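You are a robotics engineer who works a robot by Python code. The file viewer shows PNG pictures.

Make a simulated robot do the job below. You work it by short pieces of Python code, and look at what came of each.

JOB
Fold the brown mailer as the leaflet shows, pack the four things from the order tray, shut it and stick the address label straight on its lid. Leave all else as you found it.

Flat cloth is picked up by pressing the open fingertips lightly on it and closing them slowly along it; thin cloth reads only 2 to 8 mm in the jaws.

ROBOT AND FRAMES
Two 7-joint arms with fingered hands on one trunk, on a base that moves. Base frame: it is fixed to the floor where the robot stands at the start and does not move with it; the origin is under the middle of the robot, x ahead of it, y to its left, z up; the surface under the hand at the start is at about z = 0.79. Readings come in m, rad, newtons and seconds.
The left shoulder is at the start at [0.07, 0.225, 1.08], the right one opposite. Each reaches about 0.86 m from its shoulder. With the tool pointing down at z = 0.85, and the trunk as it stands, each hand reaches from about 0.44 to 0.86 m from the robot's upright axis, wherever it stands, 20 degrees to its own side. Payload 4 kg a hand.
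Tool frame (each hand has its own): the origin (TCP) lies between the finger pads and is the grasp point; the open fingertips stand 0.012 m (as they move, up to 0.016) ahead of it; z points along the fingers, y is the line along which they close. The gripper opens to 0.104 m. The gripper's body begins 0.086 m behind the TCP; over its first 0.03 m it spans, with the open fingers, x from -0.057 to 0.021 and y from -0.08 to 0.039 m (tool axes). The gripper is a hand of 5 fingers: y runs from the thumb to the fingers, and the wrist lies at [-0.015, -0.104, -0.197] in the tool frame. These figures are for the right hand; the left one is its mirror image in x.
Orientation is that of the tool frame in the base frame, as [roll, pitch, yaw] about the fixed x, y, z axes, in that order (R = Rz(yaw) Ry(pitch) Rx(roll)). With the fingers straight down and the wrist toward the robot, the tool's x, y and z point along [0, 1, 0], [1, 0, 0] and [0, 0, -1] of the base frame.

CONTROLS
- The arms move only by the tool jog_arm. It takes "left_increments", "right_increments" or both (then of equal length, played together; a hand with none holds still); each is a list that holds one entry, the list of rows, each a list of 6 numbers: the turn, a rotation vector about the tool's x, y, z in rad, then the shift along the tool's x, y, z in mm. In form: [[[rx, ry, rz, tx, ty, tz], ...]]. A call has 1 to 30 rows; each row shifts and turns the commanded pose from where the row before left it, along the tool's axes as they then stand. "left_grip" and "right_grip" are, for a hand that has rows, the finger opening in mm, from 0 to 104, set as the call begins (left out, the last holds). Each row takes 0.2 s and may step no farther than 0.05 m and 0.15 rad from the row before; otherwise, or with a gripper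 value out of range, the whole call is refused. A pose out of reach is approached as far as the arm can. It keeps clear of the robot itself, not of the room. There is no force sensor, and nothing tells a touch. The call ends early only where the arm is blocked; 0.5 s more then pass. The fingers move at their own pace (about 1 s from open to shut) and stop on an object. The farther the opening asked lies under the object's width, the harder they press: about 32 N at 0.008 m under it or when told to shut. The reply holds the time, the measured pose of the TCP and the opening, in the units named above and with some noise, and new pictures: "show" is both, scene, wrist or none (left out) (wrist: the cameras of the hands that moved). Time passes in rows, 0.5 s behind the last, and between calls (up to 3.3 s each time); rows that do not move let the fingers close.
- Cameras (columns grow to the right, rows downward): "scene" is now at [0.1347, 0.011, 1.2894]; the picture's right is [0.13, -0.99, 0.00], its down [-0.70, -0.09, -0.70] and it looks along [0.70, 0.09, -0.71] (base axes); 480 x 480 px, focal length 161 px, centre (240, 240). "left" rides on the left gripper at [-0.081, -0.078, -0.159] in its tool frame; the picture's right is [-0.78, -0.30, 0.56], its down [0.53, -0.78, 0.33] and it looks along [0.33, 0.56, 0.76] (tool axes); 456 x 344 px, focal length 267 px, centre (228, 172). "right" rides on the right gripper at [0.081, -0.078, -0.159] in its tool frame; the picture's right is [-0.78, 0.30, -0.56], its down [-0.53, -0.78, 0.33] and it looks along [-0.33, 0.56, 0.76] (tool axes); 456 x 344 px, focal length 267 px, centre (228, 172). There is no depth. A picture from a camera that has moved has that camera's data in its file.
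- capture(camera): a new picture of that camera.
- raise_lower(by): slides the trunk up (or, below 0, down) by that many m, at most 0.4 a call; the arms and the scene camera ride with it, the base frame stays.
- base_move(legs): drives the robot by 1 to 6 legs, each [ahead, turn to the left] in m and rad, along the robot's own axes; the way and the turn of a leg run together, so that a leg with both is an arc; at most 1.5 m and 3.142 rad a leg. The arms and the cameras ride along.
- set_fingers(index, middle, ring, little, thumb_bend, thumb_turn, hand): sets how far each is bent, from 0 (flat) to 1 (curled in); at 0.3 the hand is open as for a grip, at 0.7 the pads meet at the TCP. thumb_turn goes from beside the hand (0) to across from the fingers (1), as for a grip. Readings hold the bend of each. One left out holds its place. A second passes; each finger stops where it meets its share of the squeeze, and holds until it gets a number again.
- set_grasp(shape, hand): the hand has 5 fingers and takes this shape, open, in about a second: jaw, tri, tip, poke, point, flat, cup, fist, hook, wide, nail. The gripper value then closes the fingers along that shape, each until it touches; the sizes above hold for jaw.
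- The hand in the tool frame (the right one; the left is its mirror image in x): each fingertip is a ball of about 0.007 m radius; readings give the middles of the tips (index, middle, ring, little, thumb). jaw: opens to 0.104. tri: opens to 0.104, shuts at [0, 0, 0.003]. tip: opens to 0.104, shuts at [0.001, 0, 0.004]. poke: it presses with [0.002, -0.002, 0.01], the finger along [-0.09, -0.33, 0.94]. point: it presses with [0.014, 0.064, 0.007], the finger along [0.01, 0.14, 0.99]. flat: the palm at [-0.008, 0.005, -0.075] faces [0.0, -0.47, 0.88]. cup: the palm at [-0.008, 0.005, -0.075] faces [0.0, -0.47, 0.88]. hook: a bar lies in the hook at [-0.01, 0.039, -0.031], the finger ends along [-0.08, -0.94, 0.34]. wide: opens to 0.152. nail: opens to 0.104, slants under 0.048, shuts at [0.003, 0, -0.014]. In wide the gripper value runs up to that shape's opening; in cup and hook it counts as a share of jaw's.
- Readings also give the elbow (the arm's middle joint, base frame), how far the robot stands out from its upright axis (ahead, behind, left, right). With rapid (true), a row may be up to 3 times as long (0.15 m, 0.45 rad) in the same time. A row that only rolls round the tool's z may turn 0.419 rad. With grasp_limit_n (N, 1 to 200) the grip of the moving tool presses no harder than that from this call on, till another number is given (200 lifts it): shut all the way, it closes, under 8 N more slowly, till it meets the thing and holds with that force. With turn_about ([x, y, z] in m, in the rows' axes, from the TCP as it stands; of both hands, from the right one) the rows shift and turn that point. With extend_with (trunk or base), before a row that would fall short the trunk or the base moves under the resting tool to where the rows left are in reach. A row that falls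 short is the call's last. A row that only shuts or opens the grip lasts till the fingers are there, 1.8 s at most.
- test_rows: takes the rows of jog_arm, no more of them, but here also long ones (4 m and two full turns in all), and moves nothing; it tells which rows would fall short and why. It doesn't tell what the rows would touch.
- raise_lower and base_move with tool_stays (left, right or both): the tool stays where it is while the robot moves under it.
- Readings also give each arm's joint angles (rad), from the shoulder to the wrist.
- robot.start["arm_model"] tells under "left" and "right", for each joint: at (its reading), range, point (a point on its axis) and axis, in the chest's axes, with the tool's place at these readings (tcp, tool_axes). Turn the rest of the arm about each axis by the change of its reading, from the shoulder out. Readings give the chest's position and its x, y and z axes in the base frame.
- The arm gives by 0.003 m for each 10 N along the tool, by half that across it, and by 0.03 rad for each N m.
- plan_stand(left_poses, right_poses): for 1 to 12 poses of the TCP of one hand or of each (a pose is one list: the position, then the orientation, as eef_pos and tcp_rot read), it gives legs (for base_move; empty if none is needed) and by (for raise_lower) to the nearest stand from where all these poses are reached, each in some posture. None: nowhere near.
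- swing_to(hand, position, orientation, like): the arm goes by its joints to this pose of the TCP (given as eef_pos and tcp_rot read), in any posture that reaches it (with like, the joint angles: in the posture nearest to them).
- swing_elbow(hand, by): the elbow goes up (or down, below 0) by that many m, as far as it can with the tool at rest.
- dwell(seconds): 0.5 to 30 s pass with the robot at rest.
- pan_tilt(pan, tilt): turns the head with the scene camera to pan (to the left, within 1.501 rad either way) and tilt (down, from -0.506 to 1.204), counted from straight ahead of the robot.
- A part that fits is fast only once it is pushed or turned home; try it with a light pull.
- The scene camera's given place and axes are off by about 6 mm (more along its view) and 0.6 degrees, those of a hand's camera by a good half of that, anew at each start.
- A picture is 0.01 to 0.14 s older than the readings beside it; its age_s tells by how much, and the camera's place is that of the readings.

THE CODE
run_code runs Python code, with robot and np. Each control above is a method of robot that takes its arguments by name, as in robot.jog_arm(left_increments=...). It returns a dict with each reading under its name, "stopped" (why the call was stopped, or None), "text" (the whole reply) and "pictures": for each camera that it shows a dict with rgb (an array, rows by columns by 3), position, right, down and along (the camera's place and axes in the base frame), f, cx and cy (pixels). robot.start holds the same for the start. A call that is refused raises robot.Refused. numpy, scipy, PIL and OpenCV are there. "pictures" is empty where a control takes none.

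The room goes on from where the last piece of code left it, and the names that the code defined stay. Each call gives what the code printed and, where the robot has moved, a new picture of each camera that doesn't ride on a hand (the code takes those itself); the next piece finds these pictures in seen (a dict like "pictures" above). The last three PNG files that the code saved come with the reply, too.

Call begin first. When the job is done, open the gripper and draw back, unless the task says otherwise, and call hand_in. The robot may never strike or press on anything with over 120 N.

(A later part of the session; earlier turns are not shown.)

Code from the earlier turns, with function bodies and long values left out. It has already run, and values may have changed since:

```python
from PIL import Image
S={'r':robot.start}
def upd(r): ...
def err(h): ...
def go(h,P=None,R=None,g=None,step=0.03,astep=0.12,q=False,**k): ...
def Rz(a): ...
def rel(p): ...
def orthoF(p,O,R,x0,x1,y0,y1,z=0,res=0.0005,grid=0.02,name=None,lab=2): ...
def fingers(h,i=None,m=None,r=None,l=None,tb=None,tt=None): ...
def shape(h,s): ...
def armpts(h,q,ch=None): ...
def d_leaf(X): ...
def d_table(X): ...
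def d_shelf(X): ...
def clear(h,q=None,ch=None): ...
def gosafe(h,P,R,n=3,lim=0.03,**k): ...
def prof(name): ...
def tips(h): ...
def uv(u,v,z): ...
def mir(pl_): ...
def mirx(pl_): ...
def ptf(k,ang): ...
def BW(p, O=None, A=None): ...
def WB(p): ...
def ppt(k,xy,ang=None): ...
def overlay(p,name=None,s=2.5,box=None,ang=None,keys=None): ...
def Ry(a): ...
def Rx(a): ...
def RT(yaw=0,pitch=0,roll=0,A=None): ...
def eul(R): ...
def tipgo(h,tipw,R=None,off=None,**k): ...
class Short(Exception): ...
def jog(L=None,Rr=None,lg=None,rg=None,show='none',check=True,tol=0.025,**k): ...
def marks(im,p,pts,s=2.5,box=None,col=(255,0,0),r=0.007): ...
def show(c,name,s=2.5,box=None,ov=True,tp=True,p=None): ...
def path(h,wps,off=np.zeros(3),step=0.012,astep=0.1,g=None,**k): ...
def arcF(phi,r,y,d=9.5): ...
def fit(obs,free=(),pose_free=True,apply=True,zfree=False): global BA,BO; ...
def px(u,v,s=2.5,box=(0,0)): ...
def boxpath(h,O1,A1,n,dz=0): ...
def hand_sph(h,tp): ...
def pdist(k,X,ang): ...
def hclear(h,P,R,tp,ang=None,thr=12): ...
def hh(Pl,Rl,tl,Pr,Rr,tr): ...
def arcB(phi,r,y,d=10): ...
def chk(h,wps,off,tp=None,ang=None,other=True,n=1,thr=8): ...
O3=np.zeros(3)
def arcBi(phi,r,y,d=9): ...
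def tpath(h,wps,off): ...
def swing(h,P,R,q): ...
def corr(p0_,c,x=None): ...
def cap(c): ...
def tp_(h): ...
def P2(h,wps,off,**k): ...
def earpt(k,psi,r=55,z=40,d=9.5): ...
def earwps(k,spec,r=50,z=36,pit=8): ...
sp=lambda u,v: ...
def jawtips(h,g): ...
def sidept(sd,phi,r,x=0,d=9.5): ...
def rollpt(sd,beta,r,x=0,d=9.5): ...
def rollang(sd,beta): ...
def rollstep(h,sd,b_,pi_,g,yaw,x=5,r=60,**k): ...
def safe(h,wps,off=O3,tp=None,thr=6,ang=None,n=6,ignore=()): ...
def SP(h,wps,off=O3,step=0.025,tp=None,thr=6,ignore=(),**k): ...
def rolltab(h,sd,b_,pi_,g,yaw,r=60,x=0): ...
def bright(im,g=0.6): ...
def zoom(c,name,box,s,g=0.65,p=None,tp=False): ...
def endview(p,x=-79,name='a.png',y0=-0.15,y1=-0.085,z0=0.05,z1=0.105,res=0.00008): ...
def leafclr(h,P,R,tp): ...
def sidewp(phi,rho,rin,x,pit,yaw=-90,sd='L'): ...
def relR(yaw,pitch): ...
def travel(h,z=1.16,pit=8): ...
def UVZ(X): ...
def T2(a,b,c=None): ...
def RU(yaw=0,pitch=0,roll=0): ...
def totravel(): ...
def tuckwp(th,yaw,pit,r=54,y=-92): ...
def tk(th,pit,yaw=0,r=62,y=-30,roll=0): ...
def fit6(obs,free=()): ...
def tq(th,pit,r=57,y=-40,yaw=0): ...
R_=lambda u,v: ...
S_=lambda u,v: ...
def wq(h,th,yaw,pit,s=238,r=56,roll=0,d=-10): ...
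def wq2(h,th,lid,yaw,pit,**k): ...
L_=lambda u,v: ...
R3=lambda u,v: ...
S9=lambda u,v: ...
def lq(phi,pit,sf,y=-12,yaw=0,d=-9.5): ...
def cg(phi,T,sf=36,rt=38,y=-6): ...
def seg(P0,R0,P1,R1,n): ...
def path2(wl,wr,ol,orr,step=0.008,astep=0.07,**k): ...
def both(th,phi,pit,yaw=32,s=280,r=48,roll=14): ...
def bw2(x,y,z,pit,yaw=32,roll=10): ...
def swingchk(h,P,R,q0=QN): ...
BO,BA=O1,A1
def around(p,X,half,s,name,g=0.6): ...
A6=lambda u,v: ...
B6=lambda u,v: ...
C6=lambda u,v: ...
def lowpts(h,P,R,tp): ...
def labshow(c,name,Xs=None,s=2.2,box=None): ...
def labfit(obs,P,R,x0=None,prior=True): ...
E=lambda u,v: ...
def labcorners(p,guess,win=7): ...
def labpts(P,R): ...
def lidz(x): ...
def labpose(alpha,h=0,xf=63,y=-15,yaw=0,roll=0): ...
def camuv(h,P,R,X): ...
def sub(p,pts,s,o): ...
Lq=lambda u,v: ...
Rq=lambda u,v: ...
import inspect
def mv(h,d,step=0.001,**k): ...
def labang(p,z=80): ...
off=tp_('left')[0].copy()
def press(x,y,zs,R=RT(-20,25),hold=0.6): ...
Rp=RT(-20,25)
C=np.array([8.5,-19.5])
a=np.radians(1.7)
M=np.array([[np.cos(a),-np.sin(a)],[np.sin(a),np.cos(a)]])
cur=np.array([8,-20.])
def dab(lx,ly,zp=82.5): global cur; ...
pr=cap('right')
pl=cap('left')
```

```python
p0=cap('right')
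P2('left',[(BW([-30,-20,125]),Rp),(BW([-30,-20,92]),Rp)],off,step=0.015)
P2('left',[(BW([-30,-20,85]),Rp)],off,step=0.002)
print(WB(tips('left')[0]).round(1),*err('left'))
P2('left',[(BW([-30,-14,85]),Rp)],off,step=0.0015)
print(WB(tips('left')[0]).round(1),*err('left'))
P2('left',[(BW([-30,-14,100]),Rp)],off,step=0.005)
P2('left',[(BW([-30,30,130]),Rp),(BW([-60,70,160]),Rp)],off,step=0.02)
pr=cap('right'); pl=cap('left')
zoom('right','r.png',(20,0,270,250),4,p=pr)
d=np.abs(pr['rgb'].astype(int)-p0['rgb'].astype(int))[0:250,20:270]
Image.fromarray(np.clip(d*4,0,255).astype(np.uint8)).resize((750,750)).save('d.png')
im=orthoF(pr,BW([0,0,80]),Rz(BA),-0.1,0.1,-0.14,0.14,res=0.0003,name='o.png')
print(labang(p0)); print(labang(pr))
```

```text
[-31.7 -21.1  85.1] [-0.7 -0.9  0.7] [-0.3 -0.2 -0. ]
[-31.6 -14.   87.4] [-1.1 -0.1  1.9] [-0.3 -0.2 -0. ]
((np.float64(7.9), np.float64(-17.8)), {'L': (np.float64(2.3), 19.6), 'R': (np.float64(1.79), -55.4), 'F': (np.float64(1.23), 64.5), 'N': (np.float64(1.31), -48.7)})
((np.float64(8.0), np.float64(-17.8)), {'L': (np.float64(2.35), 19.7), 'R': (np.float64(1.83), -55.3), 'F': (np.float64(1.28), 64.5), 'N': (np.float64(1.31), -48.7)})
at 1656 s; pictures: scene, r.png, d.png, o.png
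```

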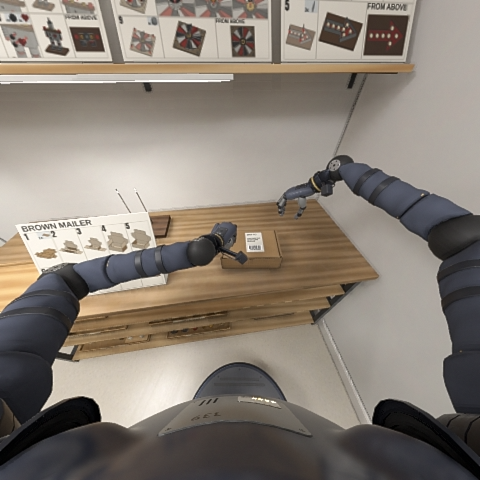

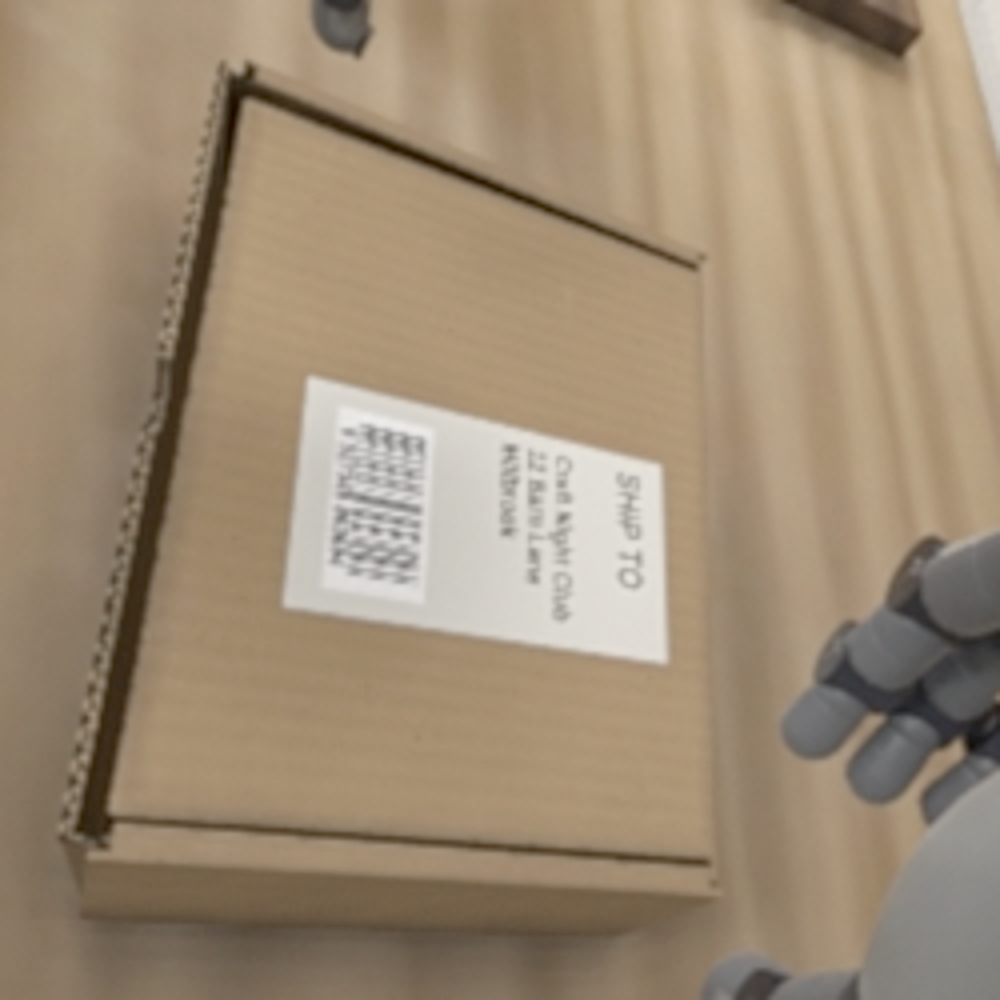

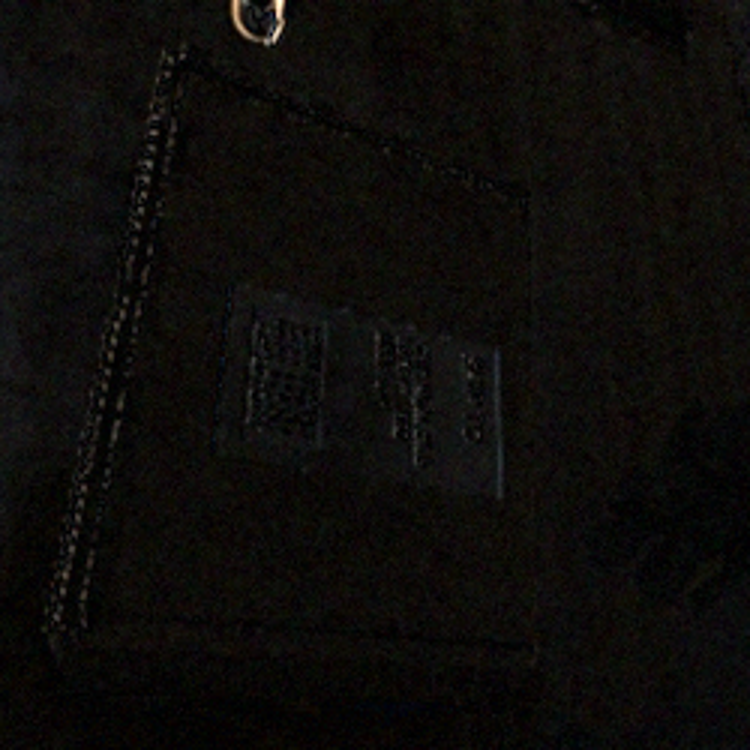

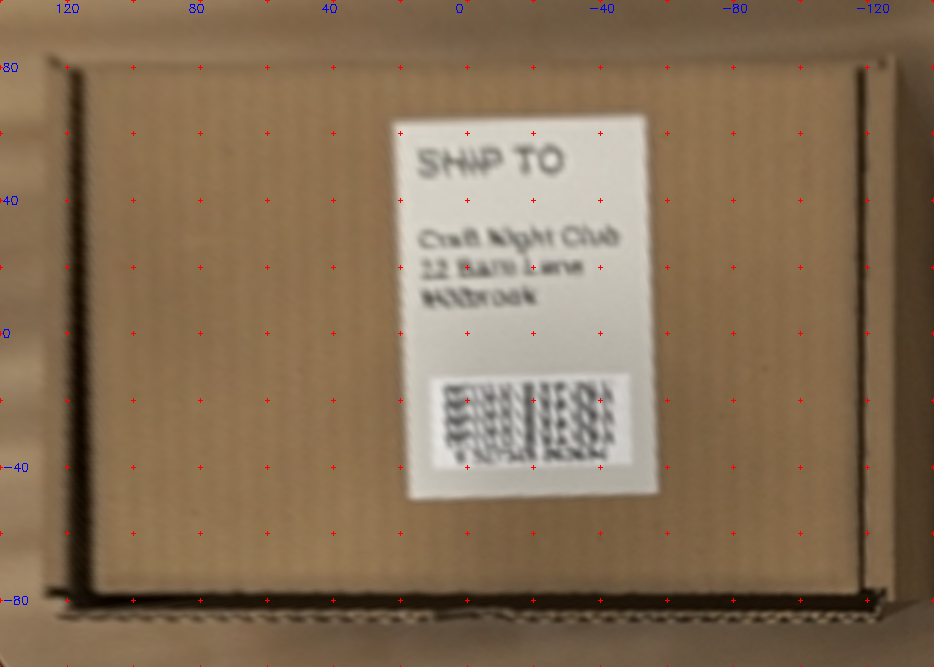

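```python
p0=cap('right')
P2('left',[(BW([-28,-20,125]),Rp),(BW([-28,-20,92]),Rp)],off,step=0.015)
P2('left',[(BW([-28,-20,83.5]),Rp)],off,step=0.002)
print(WB(tips('left')[0]).round(1),*err('left'))
P2('left',[(BW([-28,-14,83.5]),Rp)],off,step=0.0015)
print(WB(tips('left')[0]).round(1),*err('left'))
P2('left',[(BW([-28,-14,100]),Rp)],off,step=0.005)
P2('left',[(BW([-30,30,130]),Rp),(BW([-60,70,160]),Rp)],off,step=0.02)
pr=cap('right'); pl=cap('left')
zoom('right','r.png',(20,0,270,250),4,p=pr)
d=np.abs(pr['rgb'].astype(int)-p0['rgb'].astype(int))[0:250,20:270]
Image.fromarray(np.clip(d*4,0,255).astype(np.uint8)).resize((750,750)).save('d.png')
im=orthoF(pr,BW([0,0,80]),Rz(BA),-0.1,0.1,-0.14,0.14,res=0.0003,name='o.png')
print(labang(p0)); print(labang(pr))
```

```text
[-30.6 -20.5  87.2] [-2.2 -0.6  3.3] [-0.3 -0.2 -0. ]
[-29.4 -16.7  87.2] [-1.7 -2.4  3.9] [-0.4 -0.2 -0. ]
((np.float64(8.0), np.float64(-17.8)), {'L': (np.float64(2.3), 19.7), 'R': (np.float64(1.83), -55.3), 'F': (np.float64(1.32), 64.5), 'N': (np.float64(1.41), -48.7)})
((np.float64(8.1), np.float64(-17.8)), {'L': (np.float64(2.36), 19.7), 'R': (np.float64(1.84), -55.4), 'F': (np.float64(1.25), 64.7), 'N': (np.float64(1.28), -48.5)})
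at 1664 s; pictures: scene, r.png, d.png, o.png
```

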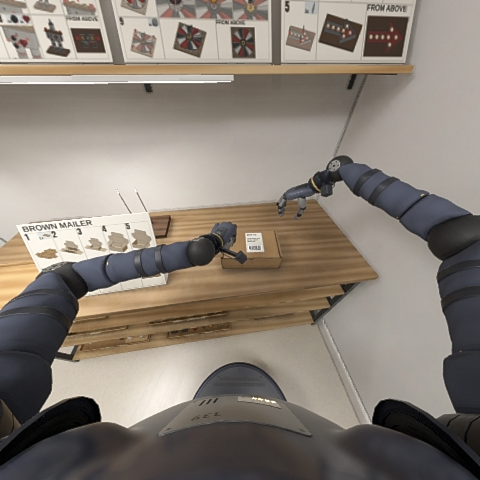

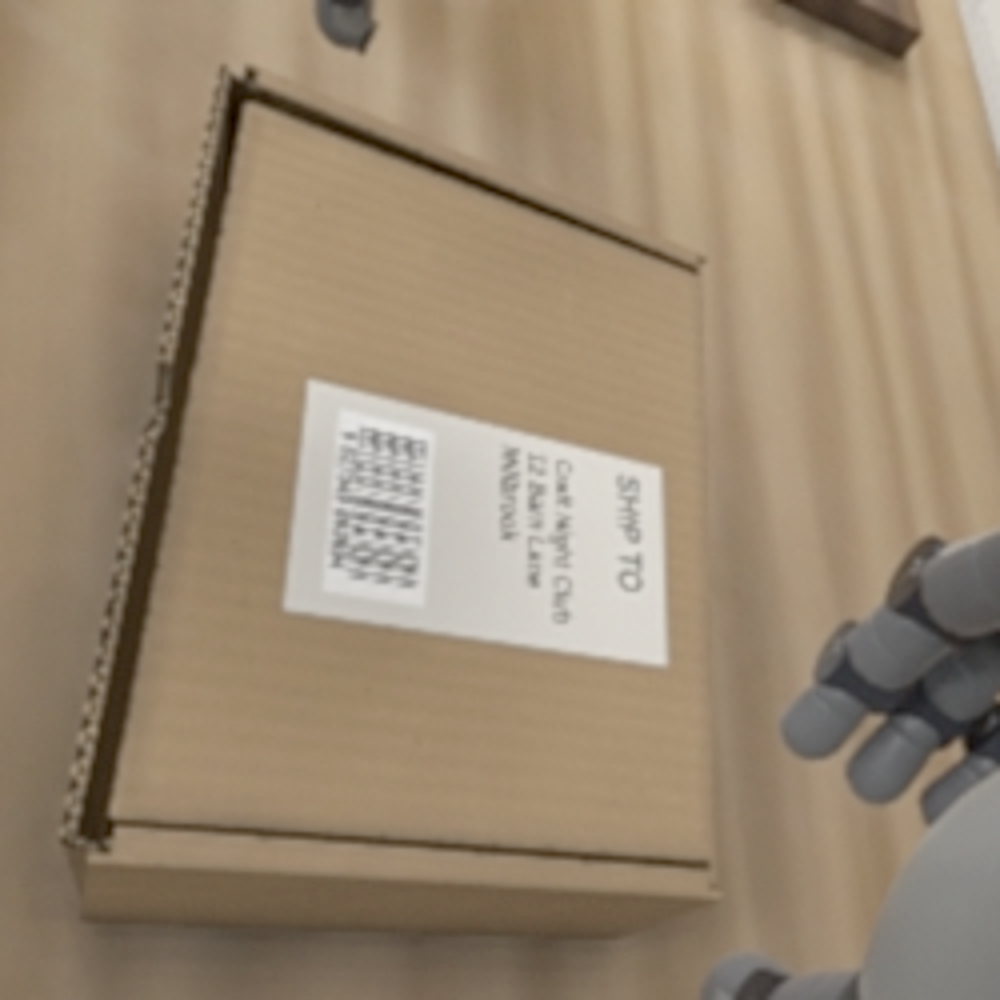

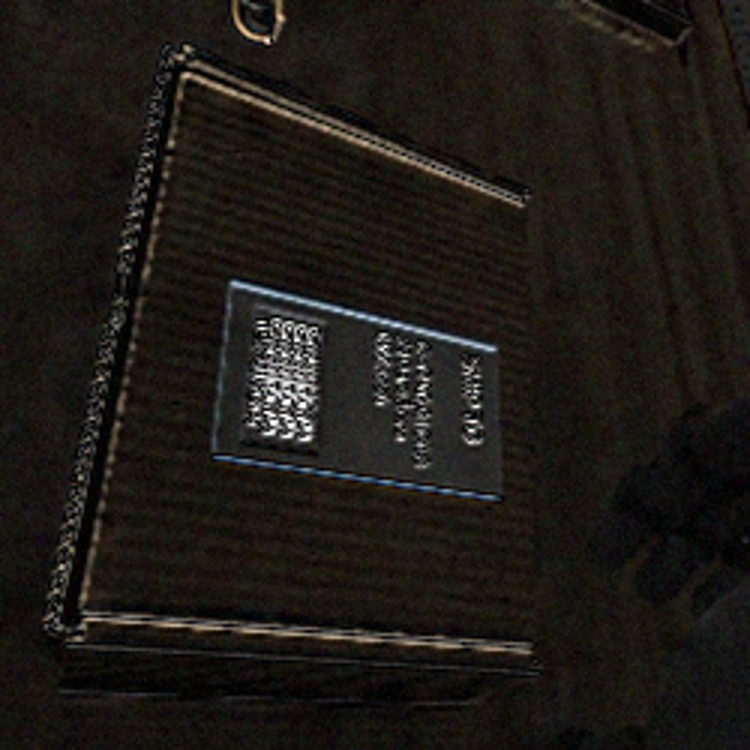

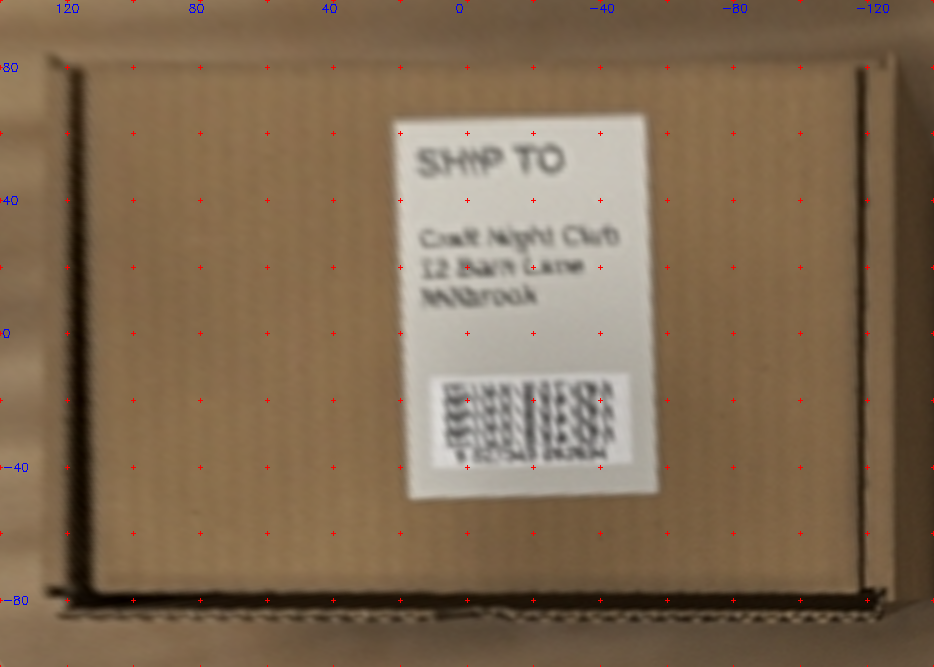

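```python
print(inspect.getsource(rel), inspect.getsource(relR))
print(WB(rel([0.50,0.20,0.98])), WB(rel([0.50,-0.12,0.98])))
SP('left',[(BW([-90,90,240]),RT(-30,15))],O3,step=0.02)
shape('left','jaw')
go('left',g=104)
go('right',BW([20,-170,260]),RT(65,0),g=104,step=0.015)
print(clear('left'),clear('right'))
chk('left',[(BW([-150,120,260]),RT(-40,5))],O3,thr=30)
chk('right',[(BW([-60,-200,260]),RT(50,0)),(BW([-140,-190,260]),RT(35,0))],O3,thr=30)
```

```text
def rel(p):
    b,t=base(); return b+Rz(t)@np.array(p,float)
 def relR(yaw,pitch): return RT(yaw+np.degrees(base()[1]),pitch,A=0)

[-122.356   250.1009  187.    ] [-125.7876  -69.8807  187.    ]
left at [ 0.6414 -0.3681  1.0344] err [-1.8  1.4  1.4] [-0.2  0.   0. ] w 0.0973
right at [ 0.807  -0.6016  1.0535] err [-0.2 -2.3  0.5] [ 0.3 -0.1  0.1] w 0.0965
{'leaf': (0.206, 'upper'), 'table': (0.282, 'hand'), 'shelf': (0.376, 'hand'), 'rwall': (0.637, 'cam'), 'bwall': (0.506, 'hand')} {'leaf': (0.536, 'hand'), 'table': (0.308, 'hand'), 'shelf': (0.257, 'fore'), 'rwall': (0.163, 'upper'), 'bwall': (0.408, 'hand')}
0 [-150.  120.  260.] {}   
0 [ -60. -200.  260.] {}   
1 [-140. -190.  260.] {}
at 1668 s; pictures: scene
```

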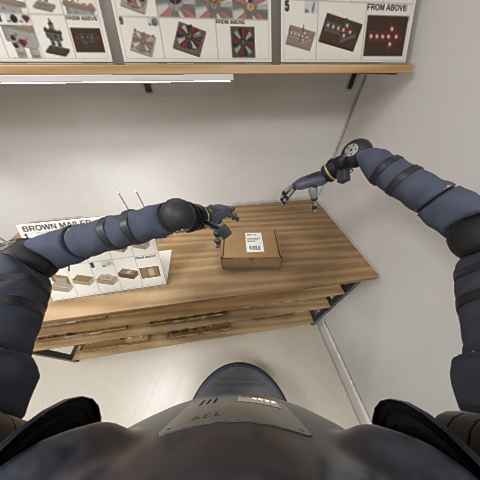

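```python
SP('right',[(BW([-60,-200,270]),RT(50,0)),(BW([-150,-190,270]),RT(35,0))],O3,step=0.02)
SP('left',[(BW([-170,130,270]),RT(-40,5))],O3,step=0.02)
print(clear('left'),clear('right'))
upd(robot.dwell(seconds=3))
ps=cap('scene'); pr=cap('right'); pl=cap('left')
zoom('scene','s.png',(0,150,400,350),2.8,g=0.9,p=ps)
zoom('right','r.png',(0,0,456,344),2.2,p=pr)
zoom('left','l.png',(0,0,456,344),2.2,p=pl)
```

```text
{'leaf': (0.241, 'upper'), 'table': (0.317, 'hand'), 'shelf': (0.404, 'hand'), 'rwall': (0.697, 'cam'), 'bwall': (0.564, 'hand')} {'leaf': (0.568, 'hand'), 'table': (0.318, 'hand'), 'shelf': (0.426, 'hand'), 'rwall': (0.083, 'upper'), 'bwall': (0.59, 'hand')}
at 1677 s; pictures: scene, s.png, r.png, l.png
```

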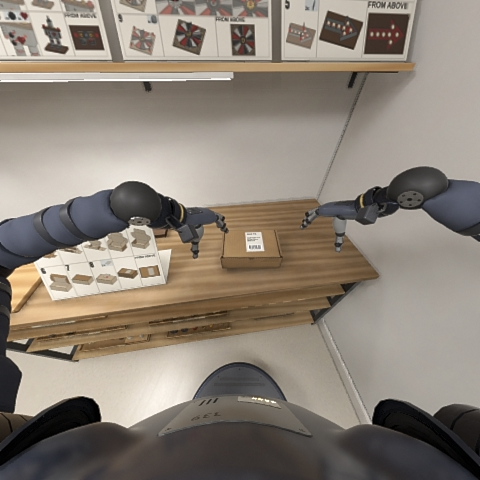

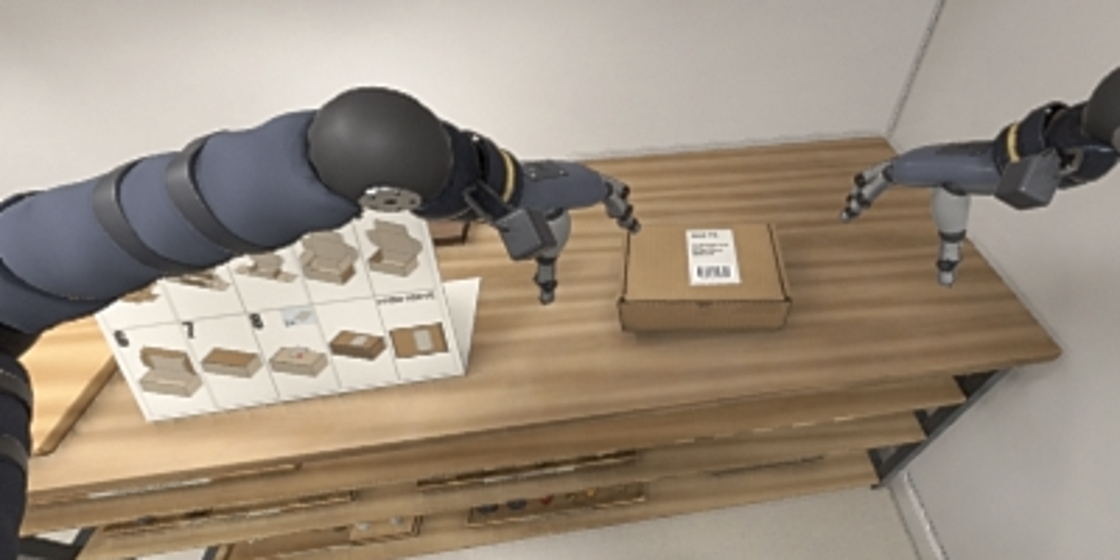

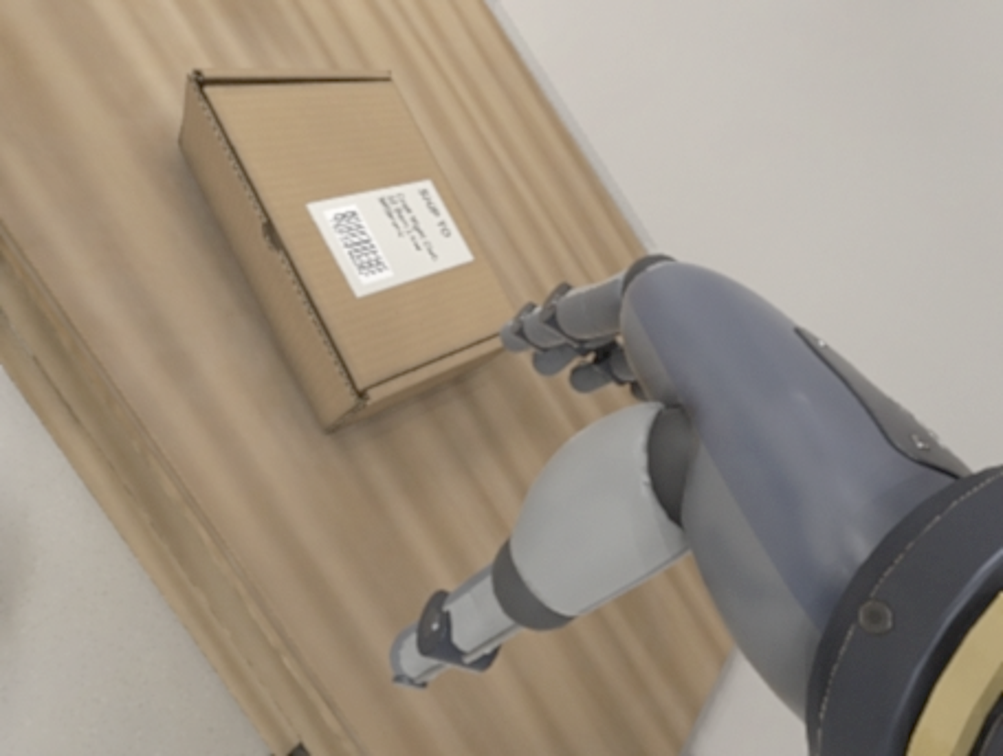

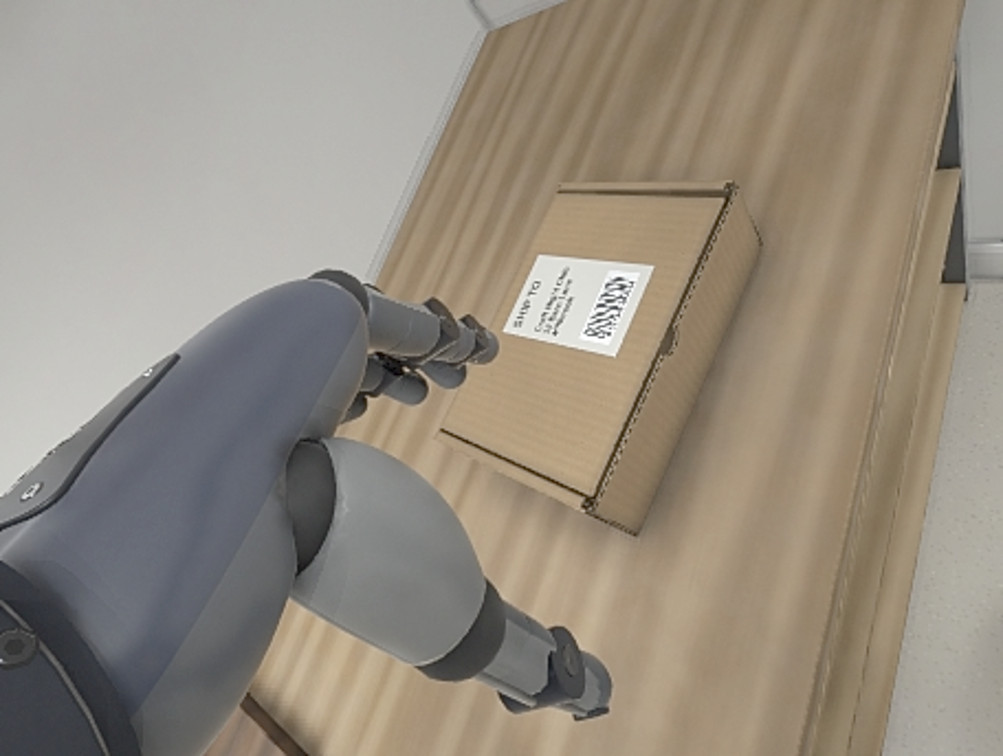

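```python
go('left',BW([-170,130,330]),RT(-40,5),step=0.02)
r=upd(robot.pan_tilt(pan=0.7,tilt=0.7))
ps=cap('scene')
zoom('scene','s.png',(40,120,440,400),2.6,g=0.9,p=ps)
upd(robot.dwell(seconds=10))
r=upd(robot.pan_tilt(pan=0.0,tilt=0.8))
pr=cap('right'); zoom('right','r.png',(40,10,280,220),4,p=pr)
print(S['r']['left_gripper_width'],S['r']['right_gripper_width'])
```

```text
left at [ 0.5563 -0.3473  1.1229] err [-0.1  0.6 -0.1] [-0.1 -0.2 -0.2] w 0.0976
0.0976 0.0965
at 1694 s; pictures: scene, s.png, r.png
```

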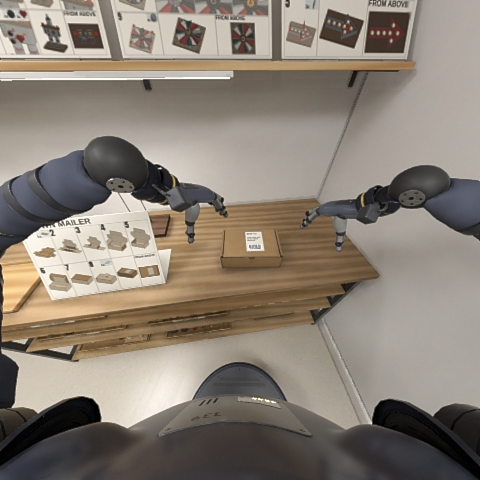

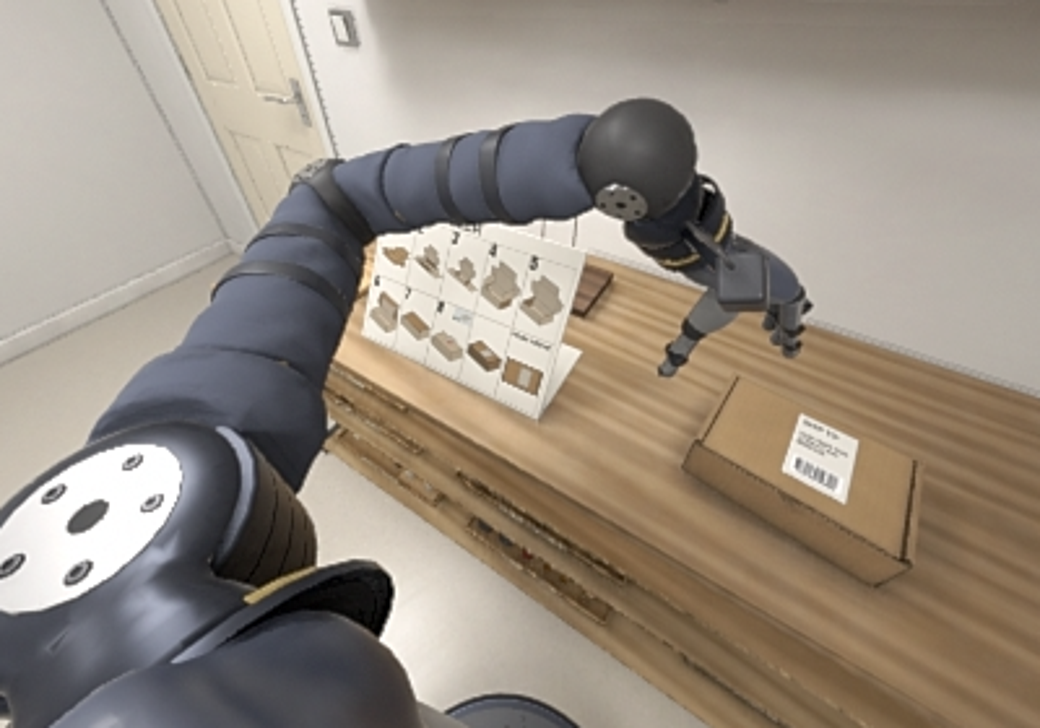

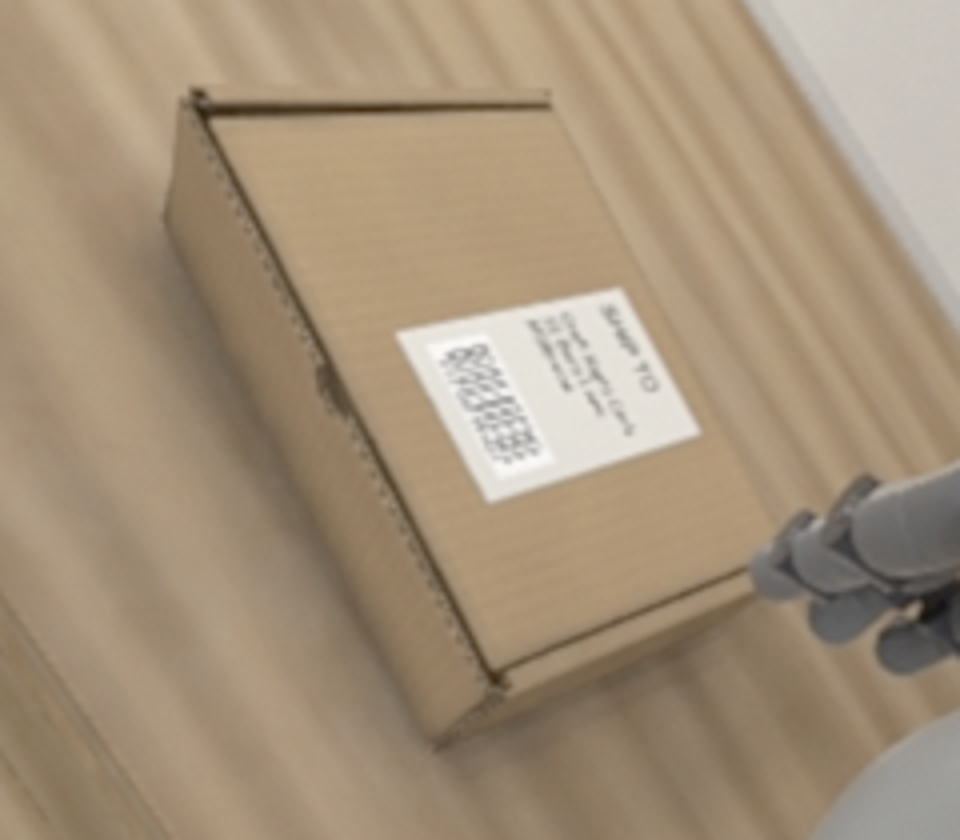

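Request:
hand_in()

```text
Handed in.
```

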